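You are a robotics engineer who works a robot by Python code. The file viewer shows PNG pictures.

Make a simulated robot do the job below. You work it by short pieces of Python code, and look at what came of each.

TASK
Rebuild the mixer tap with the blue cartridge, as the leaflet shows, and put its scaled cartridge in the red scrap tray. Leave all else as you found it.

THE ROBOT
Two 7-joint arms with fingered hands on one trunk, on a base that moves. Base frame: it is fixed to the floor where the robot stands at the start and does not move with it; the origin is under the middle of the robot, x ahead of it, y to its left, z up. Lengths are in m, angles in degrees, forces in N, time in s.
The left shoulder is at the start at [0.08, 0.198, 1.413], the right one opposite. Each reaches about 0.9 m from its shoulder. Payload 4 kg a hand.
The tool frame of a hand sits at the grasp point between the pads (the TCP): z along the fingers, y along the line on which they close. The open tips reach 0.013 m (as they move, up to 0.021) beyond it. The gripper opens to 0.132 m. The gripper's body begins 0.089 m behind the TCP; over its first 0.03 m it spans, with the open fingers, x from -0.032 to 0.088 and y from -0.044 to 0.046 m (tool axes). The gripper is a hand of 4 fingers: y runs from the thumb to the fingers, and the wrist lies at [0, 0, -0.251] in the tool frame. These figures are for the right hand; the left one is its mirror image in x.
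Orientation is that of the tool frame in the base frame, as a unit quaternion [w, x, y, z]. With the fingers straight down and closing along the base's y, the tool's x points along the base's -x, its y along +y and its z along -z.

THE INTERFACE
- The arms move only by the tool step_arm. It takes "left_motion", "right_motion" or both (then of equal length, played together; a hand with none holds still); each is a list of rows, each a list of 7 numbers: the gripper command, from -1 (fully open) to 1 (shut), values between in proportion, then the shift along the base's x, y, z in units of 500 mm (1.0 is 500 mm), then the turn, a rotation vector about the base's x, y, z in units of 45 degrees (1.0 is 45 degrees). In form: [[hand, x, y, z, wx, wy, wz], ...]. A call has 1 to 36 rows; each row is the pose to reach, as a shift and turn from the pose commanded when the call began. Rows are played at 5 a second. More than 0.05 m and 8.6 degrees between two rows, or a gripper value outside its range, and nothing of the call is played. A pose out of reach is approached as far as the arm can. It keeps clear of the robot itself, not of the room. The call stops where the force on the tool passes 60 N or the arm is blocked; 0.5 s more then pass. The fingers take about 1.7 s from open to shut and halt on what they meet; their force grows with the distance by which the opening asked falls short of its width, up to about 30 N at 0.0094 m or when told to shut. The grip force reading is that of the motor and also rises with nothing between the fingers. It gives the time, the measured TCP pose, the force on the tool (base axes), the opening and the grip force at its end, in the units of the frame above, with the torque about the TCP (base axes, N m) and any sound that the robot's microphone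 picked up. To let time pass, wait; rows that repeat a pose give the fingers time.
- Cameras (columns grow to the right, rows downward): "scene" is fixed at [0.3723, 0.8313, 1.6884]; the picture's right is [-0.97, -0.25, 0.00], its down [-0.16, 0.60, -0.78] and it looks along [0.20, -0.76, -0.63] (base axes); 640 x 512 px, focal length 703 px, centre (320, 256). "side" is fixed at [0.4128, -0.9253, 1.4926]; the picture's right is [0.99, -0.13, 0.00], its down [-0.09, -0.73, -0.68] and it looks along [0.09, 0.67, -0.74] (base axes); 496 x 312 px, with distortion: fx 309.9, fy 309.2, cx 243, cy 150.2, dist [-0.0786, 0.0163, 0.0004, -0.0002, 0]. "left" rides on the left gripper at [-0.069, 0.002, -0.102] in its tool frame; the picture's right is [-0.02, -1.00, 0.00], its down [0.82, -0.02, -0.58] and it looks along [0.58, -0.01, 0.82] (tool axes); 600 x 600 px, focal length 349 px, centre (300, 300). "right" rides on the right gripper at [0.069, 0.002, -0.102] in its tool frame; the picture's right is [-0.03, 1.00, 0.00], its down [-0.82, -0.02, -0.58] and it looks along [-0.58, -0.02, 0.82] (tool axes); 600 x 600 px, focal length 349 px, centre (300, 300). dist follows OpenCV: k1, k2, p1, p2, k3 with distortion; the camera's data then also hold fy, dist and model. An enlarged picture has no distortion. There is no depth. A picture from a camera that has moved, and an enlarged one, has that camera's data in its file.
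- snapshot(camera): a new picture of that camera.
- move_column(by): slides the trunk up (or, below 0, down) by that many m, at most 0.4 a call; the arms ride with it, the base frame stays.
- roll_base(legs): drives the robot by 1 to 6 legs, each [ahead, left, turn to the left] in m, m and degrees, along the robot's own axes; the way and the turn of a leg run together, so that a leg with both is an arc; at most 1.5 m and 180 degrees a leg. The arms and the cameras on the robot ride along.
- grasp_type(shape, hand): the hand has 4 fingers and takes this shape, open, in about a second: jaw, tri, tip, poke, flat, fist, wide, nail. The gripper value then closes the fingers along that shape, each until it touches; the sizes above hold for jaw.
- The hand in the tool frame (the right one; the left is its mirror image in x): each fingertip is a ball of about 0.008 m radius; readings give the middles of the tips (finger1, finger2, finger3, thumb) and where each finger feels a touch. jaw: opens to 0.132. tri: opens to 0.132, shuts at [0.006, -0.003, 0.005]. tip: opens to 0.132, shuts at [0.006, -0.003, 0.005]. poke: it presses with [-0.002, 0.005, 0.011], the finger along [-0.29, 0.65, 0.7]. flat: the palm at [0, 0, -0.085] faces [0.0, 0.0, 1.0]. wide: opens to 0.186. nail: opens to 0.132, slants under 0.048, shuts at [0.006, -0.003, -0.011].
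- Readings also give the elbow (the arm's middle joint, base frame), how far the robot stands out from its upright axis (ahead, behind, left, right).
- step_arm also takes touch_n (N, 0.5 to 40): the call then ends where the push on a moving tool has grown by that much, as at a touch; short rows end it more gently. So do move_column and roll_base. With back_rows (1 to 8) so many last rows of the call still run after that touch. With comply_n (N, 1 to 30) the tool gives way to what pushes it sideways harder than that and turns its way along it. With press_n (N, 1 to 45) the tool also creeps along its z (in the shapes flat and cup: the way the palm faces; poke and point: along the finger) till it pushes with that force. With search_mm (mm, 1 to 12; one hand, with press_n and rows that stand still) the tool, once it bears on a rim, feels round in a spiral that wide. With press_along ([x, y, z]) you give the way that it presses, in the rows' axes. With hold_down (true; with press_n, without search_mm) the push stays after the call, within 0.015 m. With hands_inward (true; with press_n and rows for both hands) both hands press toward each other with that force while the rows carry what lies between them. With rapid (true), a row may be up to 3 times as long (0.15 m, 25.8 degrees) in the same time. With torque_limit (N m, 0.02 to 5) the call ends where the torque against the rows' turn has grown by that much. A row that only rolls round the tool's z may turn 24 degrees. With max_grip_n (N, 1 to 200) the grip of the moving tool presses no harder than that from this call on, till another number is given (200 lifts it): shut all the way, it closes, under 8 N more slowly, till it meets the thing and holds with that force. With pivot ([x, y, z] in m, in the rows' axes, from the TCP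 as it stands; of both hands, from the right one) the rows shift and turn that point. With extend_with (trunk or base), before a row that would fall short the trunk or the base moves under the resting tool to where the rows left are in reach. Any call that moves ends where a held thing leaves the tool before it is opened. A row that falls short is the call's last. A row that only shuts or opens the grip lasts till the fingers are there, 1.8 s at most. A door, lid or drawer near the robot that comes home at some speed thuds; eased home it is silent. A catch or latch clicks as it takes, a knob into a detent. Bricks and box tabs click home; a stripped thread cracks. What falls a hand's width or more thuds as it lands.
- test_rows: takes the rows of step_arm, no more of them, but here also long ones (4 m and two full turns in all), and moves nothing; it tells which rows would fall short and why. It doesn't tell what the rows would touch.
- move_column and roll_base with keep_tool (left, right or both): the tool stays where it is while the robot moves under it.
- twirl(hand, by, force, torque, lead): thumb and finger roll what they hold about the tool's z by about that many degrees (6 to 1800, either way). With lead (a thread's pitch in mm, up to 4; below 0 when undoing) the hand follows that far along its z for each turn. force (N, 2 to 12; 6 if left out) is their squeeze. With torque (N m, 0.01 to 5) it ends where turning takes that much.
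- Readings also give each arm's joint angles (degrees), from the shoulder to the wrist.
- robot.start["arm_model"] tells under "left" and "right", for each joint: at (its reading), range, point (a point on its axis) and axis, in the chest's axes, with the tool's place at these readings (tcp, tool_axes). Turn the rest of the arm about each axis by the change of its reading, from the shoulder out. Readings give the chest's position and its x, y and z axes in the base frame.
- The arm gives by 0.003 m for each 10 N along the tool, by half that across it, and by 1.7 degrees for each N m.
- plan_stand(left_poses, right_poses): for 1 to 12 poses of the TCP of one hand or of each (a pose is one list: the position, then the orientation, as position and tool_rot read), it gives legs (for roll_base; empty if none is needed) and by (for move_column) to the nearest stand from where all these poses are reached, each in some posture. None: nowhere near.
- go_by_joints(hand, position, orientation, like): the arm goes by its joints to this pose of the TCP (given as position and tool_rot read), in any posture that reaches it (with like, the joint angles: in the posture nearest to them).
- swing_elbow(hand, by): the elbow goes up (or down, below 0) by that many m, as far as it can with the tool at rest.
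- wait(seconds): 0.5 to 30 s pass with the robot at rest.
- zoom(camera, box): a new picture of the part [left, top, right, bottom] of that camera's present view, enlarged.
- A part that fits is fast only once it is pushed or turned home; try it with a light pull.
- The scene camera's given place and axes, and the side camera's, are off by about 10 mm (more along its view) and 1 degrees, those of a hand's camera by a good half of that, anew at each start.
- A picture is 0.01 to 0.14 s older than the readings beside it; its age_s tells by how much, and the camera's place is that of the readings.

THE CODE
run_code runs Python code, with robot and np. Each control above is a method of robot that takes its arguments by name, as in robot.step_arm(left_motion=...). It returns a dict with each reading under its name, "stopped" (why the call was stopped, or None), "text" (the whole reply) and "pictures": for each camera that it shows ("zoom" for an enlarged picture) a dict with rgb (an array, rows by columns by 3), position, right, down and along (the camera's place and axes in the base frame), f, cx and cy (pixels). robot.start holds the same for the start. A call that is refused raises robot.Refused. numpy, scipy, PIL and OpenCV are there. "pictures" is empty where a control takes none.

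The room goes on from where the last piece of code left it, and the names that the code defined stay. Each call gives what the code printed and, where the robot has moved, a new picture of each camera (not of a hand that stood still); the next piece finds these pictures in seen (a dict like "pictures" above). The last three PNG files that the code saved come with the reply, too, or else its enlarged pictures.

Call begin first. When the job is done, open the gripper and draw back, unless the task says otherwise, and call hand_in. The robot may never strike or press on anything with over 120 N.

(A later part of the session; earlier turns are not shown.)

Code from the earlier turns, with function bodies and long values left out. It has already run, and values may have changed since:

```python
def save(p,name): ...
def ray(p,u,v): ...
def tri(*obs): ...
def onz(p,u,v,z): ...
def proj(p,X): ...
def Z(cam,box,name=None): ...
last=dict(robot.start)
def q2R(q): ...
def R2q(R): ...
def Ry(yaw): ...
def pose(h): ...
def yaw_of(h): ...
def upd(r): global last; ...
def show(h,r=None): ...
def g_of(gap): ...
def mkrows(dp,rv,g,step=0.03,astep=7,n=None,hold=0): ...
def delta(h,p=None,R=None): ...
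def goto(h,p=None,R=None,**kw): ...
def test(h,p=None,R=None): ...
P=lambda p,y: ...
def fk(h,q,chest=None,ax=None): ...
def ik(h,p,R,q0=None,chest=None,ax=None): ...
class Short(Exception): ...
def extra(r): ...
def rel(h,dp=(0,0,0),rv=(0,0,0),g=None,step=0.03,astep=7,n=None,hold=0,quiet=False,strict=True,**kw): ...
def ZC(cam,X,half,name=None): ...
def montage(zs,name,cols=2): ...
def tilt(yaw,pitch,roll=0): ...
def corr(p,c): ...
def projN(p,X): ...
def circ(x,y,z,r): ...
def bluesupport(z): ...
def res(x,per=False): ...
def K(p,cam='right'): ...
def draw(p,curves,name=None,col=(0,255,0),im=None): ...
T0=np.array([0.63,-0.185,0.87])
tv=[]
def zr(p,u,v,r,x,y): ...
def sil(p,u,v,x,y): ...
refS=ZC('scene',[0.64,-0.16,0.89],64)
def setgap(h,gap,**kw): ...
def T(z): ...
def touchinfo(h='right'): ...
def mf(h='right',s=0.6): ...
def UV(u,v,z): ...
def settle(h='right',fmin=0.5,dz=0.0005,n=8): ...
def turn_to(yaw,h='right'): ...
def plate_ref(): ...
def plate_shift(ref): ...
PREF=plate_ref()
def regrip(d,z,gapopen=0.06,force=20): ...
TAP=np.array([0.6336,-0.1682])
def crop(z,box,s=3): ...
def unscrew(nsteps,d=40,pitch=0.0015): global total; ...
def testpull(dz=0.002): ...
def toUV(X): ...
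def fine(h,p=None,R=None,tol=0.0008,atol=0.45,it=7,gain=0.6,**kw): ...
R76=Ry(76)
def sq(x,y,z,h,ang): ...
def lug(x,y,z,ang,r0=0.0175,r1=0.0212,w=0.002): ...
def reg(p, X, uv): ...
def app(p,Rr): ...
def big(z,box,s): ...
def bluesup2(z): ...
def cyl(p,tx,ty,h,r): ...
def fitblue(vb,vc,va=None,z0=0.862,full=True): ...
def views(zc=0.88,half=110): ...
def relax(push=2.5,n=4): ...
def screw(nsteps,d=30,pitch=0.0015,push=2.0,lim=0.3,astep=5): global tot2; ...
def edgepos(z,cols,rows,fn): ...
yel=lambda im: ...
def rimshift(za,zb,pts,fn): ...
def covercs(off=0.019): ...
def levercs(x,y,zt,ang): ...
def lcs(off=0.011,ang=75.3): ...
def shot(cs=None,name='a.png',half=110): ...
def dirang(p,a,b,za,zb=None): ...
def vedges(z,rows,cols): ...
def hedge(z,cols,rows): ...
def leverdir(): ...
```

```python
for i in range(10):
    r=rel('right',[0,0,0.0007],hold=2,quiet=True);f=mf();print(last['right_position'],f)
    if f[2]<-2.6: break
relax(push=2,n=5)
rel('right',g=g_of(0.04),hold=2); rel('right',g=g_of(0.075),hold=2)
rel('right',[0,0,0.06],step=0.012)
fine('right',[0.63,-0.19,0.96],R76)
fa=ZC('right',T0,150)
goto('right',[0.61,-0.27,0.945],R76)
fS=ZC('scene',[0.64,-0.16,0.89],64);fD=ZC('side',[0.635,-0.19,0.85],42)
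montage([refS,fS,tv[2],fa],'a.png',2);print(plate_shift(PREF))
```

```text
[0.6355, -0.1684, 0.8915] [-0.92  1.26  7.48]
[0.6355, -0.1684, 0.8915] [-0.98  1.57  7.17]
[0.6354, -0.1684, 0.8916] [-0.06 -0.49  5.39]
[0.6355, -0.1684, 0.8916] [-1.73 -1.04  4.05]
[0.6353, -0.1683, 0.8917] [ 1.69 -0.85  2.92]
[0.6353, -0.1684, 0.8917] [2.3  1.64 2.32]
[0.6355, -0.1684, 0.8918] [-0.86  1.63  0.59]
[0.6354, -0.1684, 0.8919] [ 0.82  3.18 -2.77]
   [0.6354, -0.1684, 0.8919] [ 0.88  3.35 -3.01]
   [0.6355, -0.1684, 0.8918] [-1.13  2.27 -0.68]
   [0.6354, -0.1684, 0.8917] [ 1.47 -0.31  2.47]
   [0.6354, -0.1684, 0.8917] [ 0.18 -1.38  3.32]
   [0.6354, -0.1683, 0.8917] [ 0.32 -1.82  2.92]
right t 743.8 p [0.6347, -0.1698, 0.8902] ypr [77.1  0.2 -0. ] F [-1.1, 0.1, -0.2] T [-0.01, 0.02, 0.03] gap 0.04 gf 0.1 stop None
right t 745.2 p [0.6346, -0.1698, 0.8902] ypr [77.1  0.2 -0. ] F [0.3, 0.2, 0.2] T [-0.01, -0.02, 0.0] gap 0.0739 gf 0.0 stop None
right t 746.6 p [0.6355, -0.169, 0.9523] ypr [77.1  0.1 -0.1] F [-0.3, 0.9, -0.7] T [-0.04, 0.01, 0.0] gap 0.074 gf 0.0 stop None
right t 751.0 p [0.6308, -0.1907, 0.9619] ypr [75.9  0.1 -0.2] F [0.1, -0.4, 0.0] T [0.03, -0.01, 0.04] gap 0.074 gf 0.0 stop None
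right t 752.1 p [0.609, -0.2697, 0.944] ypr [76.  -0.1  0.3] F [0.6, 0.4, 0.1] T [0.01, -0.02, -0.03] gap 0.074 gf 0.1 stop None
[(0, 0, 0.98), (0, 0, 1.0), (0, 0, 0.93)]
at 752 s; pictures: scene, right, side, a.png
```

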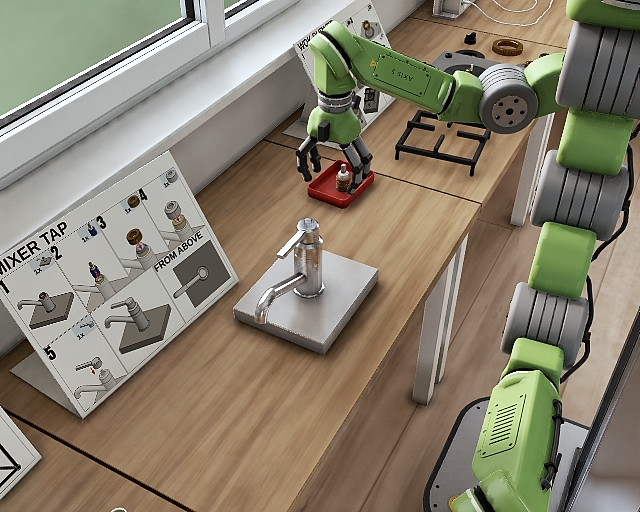

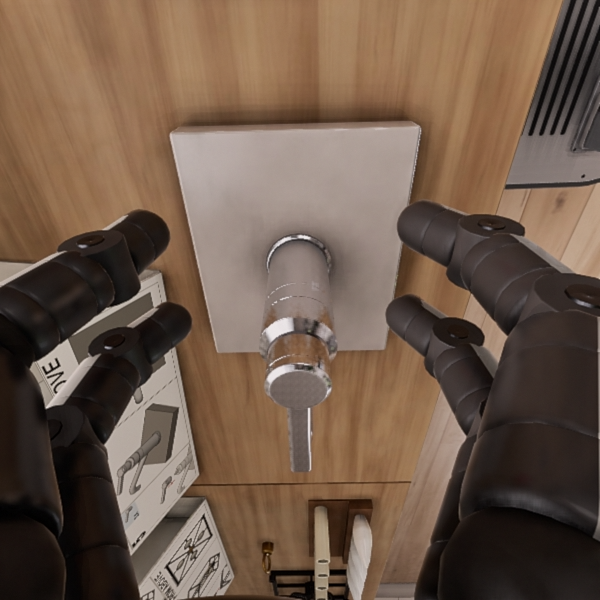

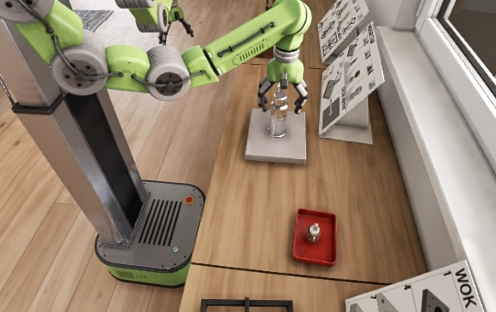

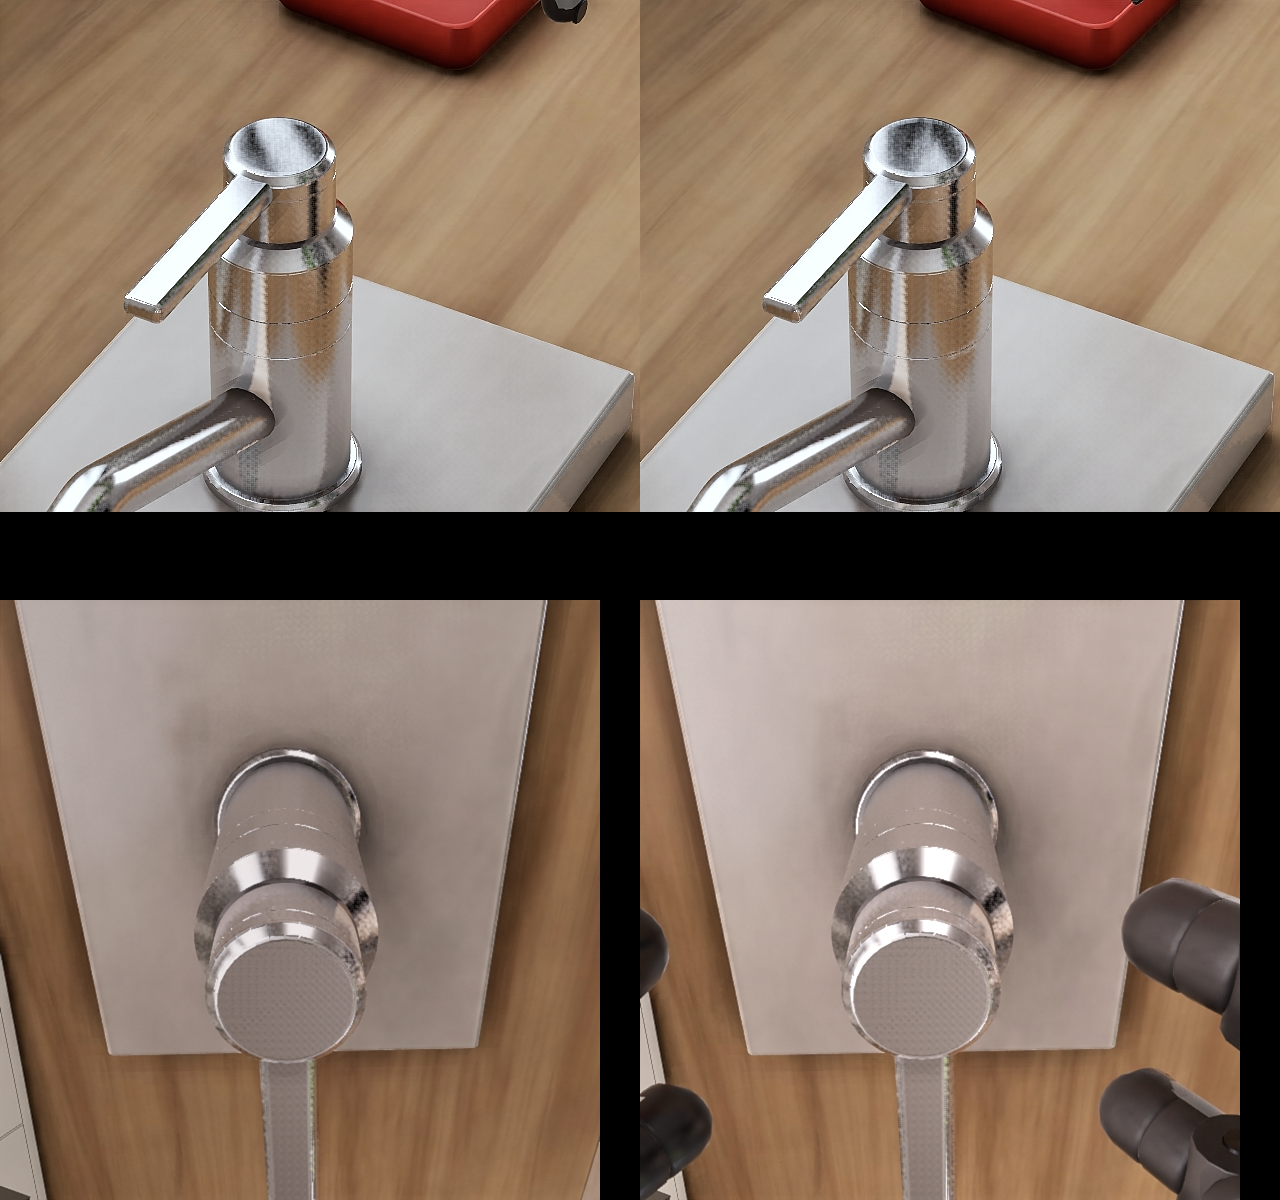

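```python
rel('right',g=-1,hold=2)
goto('right',[0.50,-0.46,0.93],Ry(20),step=0.025)
r=upd(robot.move_column(by=0.07));show('right');show('left')
upd(robot.wait(seconds=2))
e1=Z('scene',[220,140,430,370],'a.png');e2=Z('side',[220,60,360,280],'b.png');print(plate_shift(PREF))
```

```text
right t 753.6 p [0.6089, -0.2694, 0.944] ypr [75.9  0.1  0.2] F [-0.3, 0.2, -0.3] T [0.01, -0.01, 0.0] gap 0.1319 gf 0.0 stop None
right t 756.0 p [0.4998, -0.4584, 0.9296] ypr [20.3  0.1  0. ] F [0.4, 0.7, -0.8] T [-0.01, -0.03, 0.01] gap 0.1319 gf 0.1 stop None
right t 757.4 p [0.502, -0.4586, 1.0004] ypr [20.3  0.   0. ] F [0.3, -0.1, 0.8] T [-0.02, -0.02, -0.01] gap 0.1319 gf 0.0 stop None
left t 757.4 p [0.283, 0.4493, 0.8855] ypr [120.2  -0.1  -0.2] F [0.5, 0.1, 0.2] T [-0.02, 0.0, 0.01] gap 0.1321 gf 0.0 stop None
[(0, 0, 0.98), (0, 0, 1.0), (0, 0, 0.94)]
at 759 s; pictures: scene, right, left, side, a.png, b.png
```

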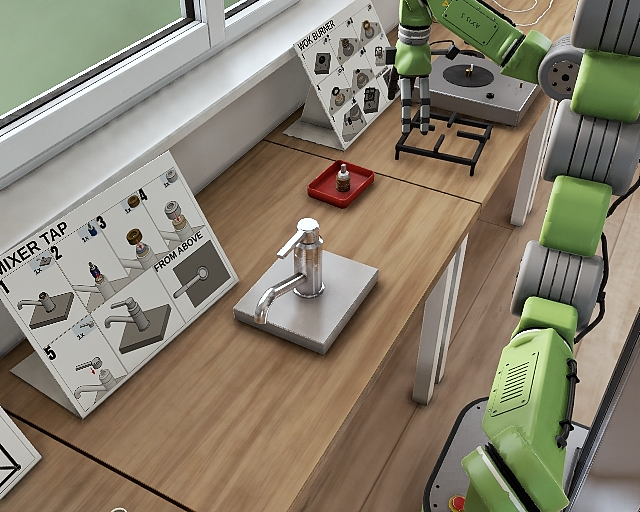

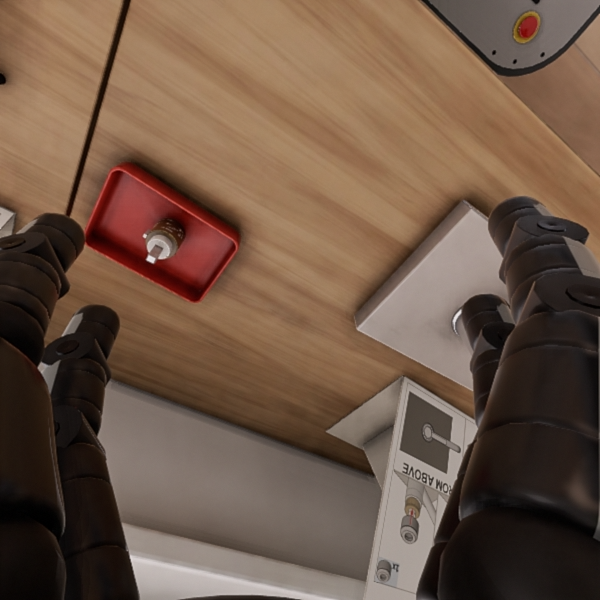

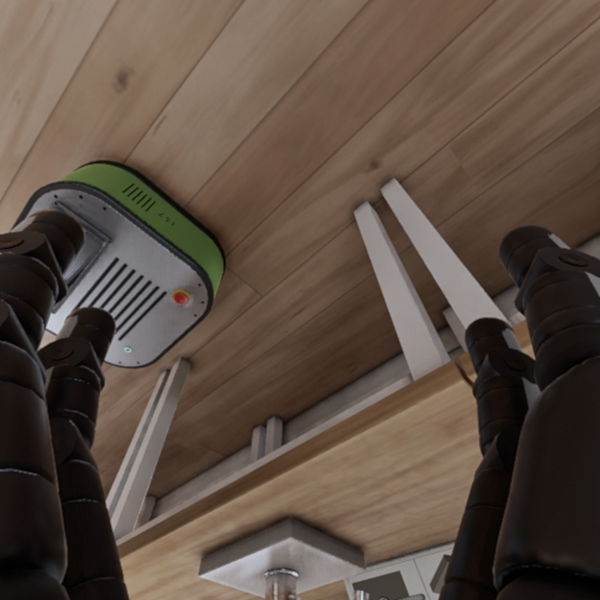

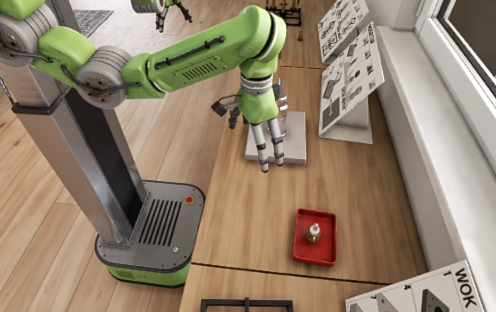

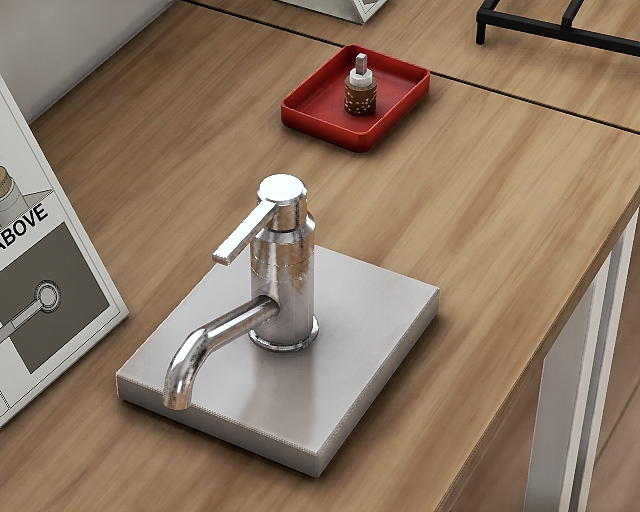

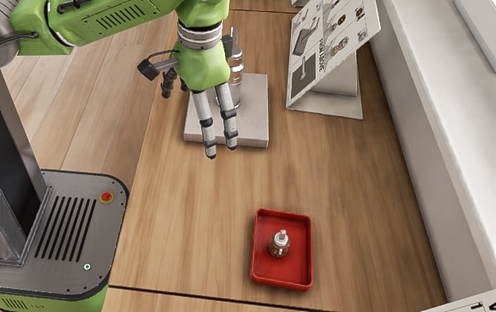

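Request:
hand_in()

```text
Handed in.
```

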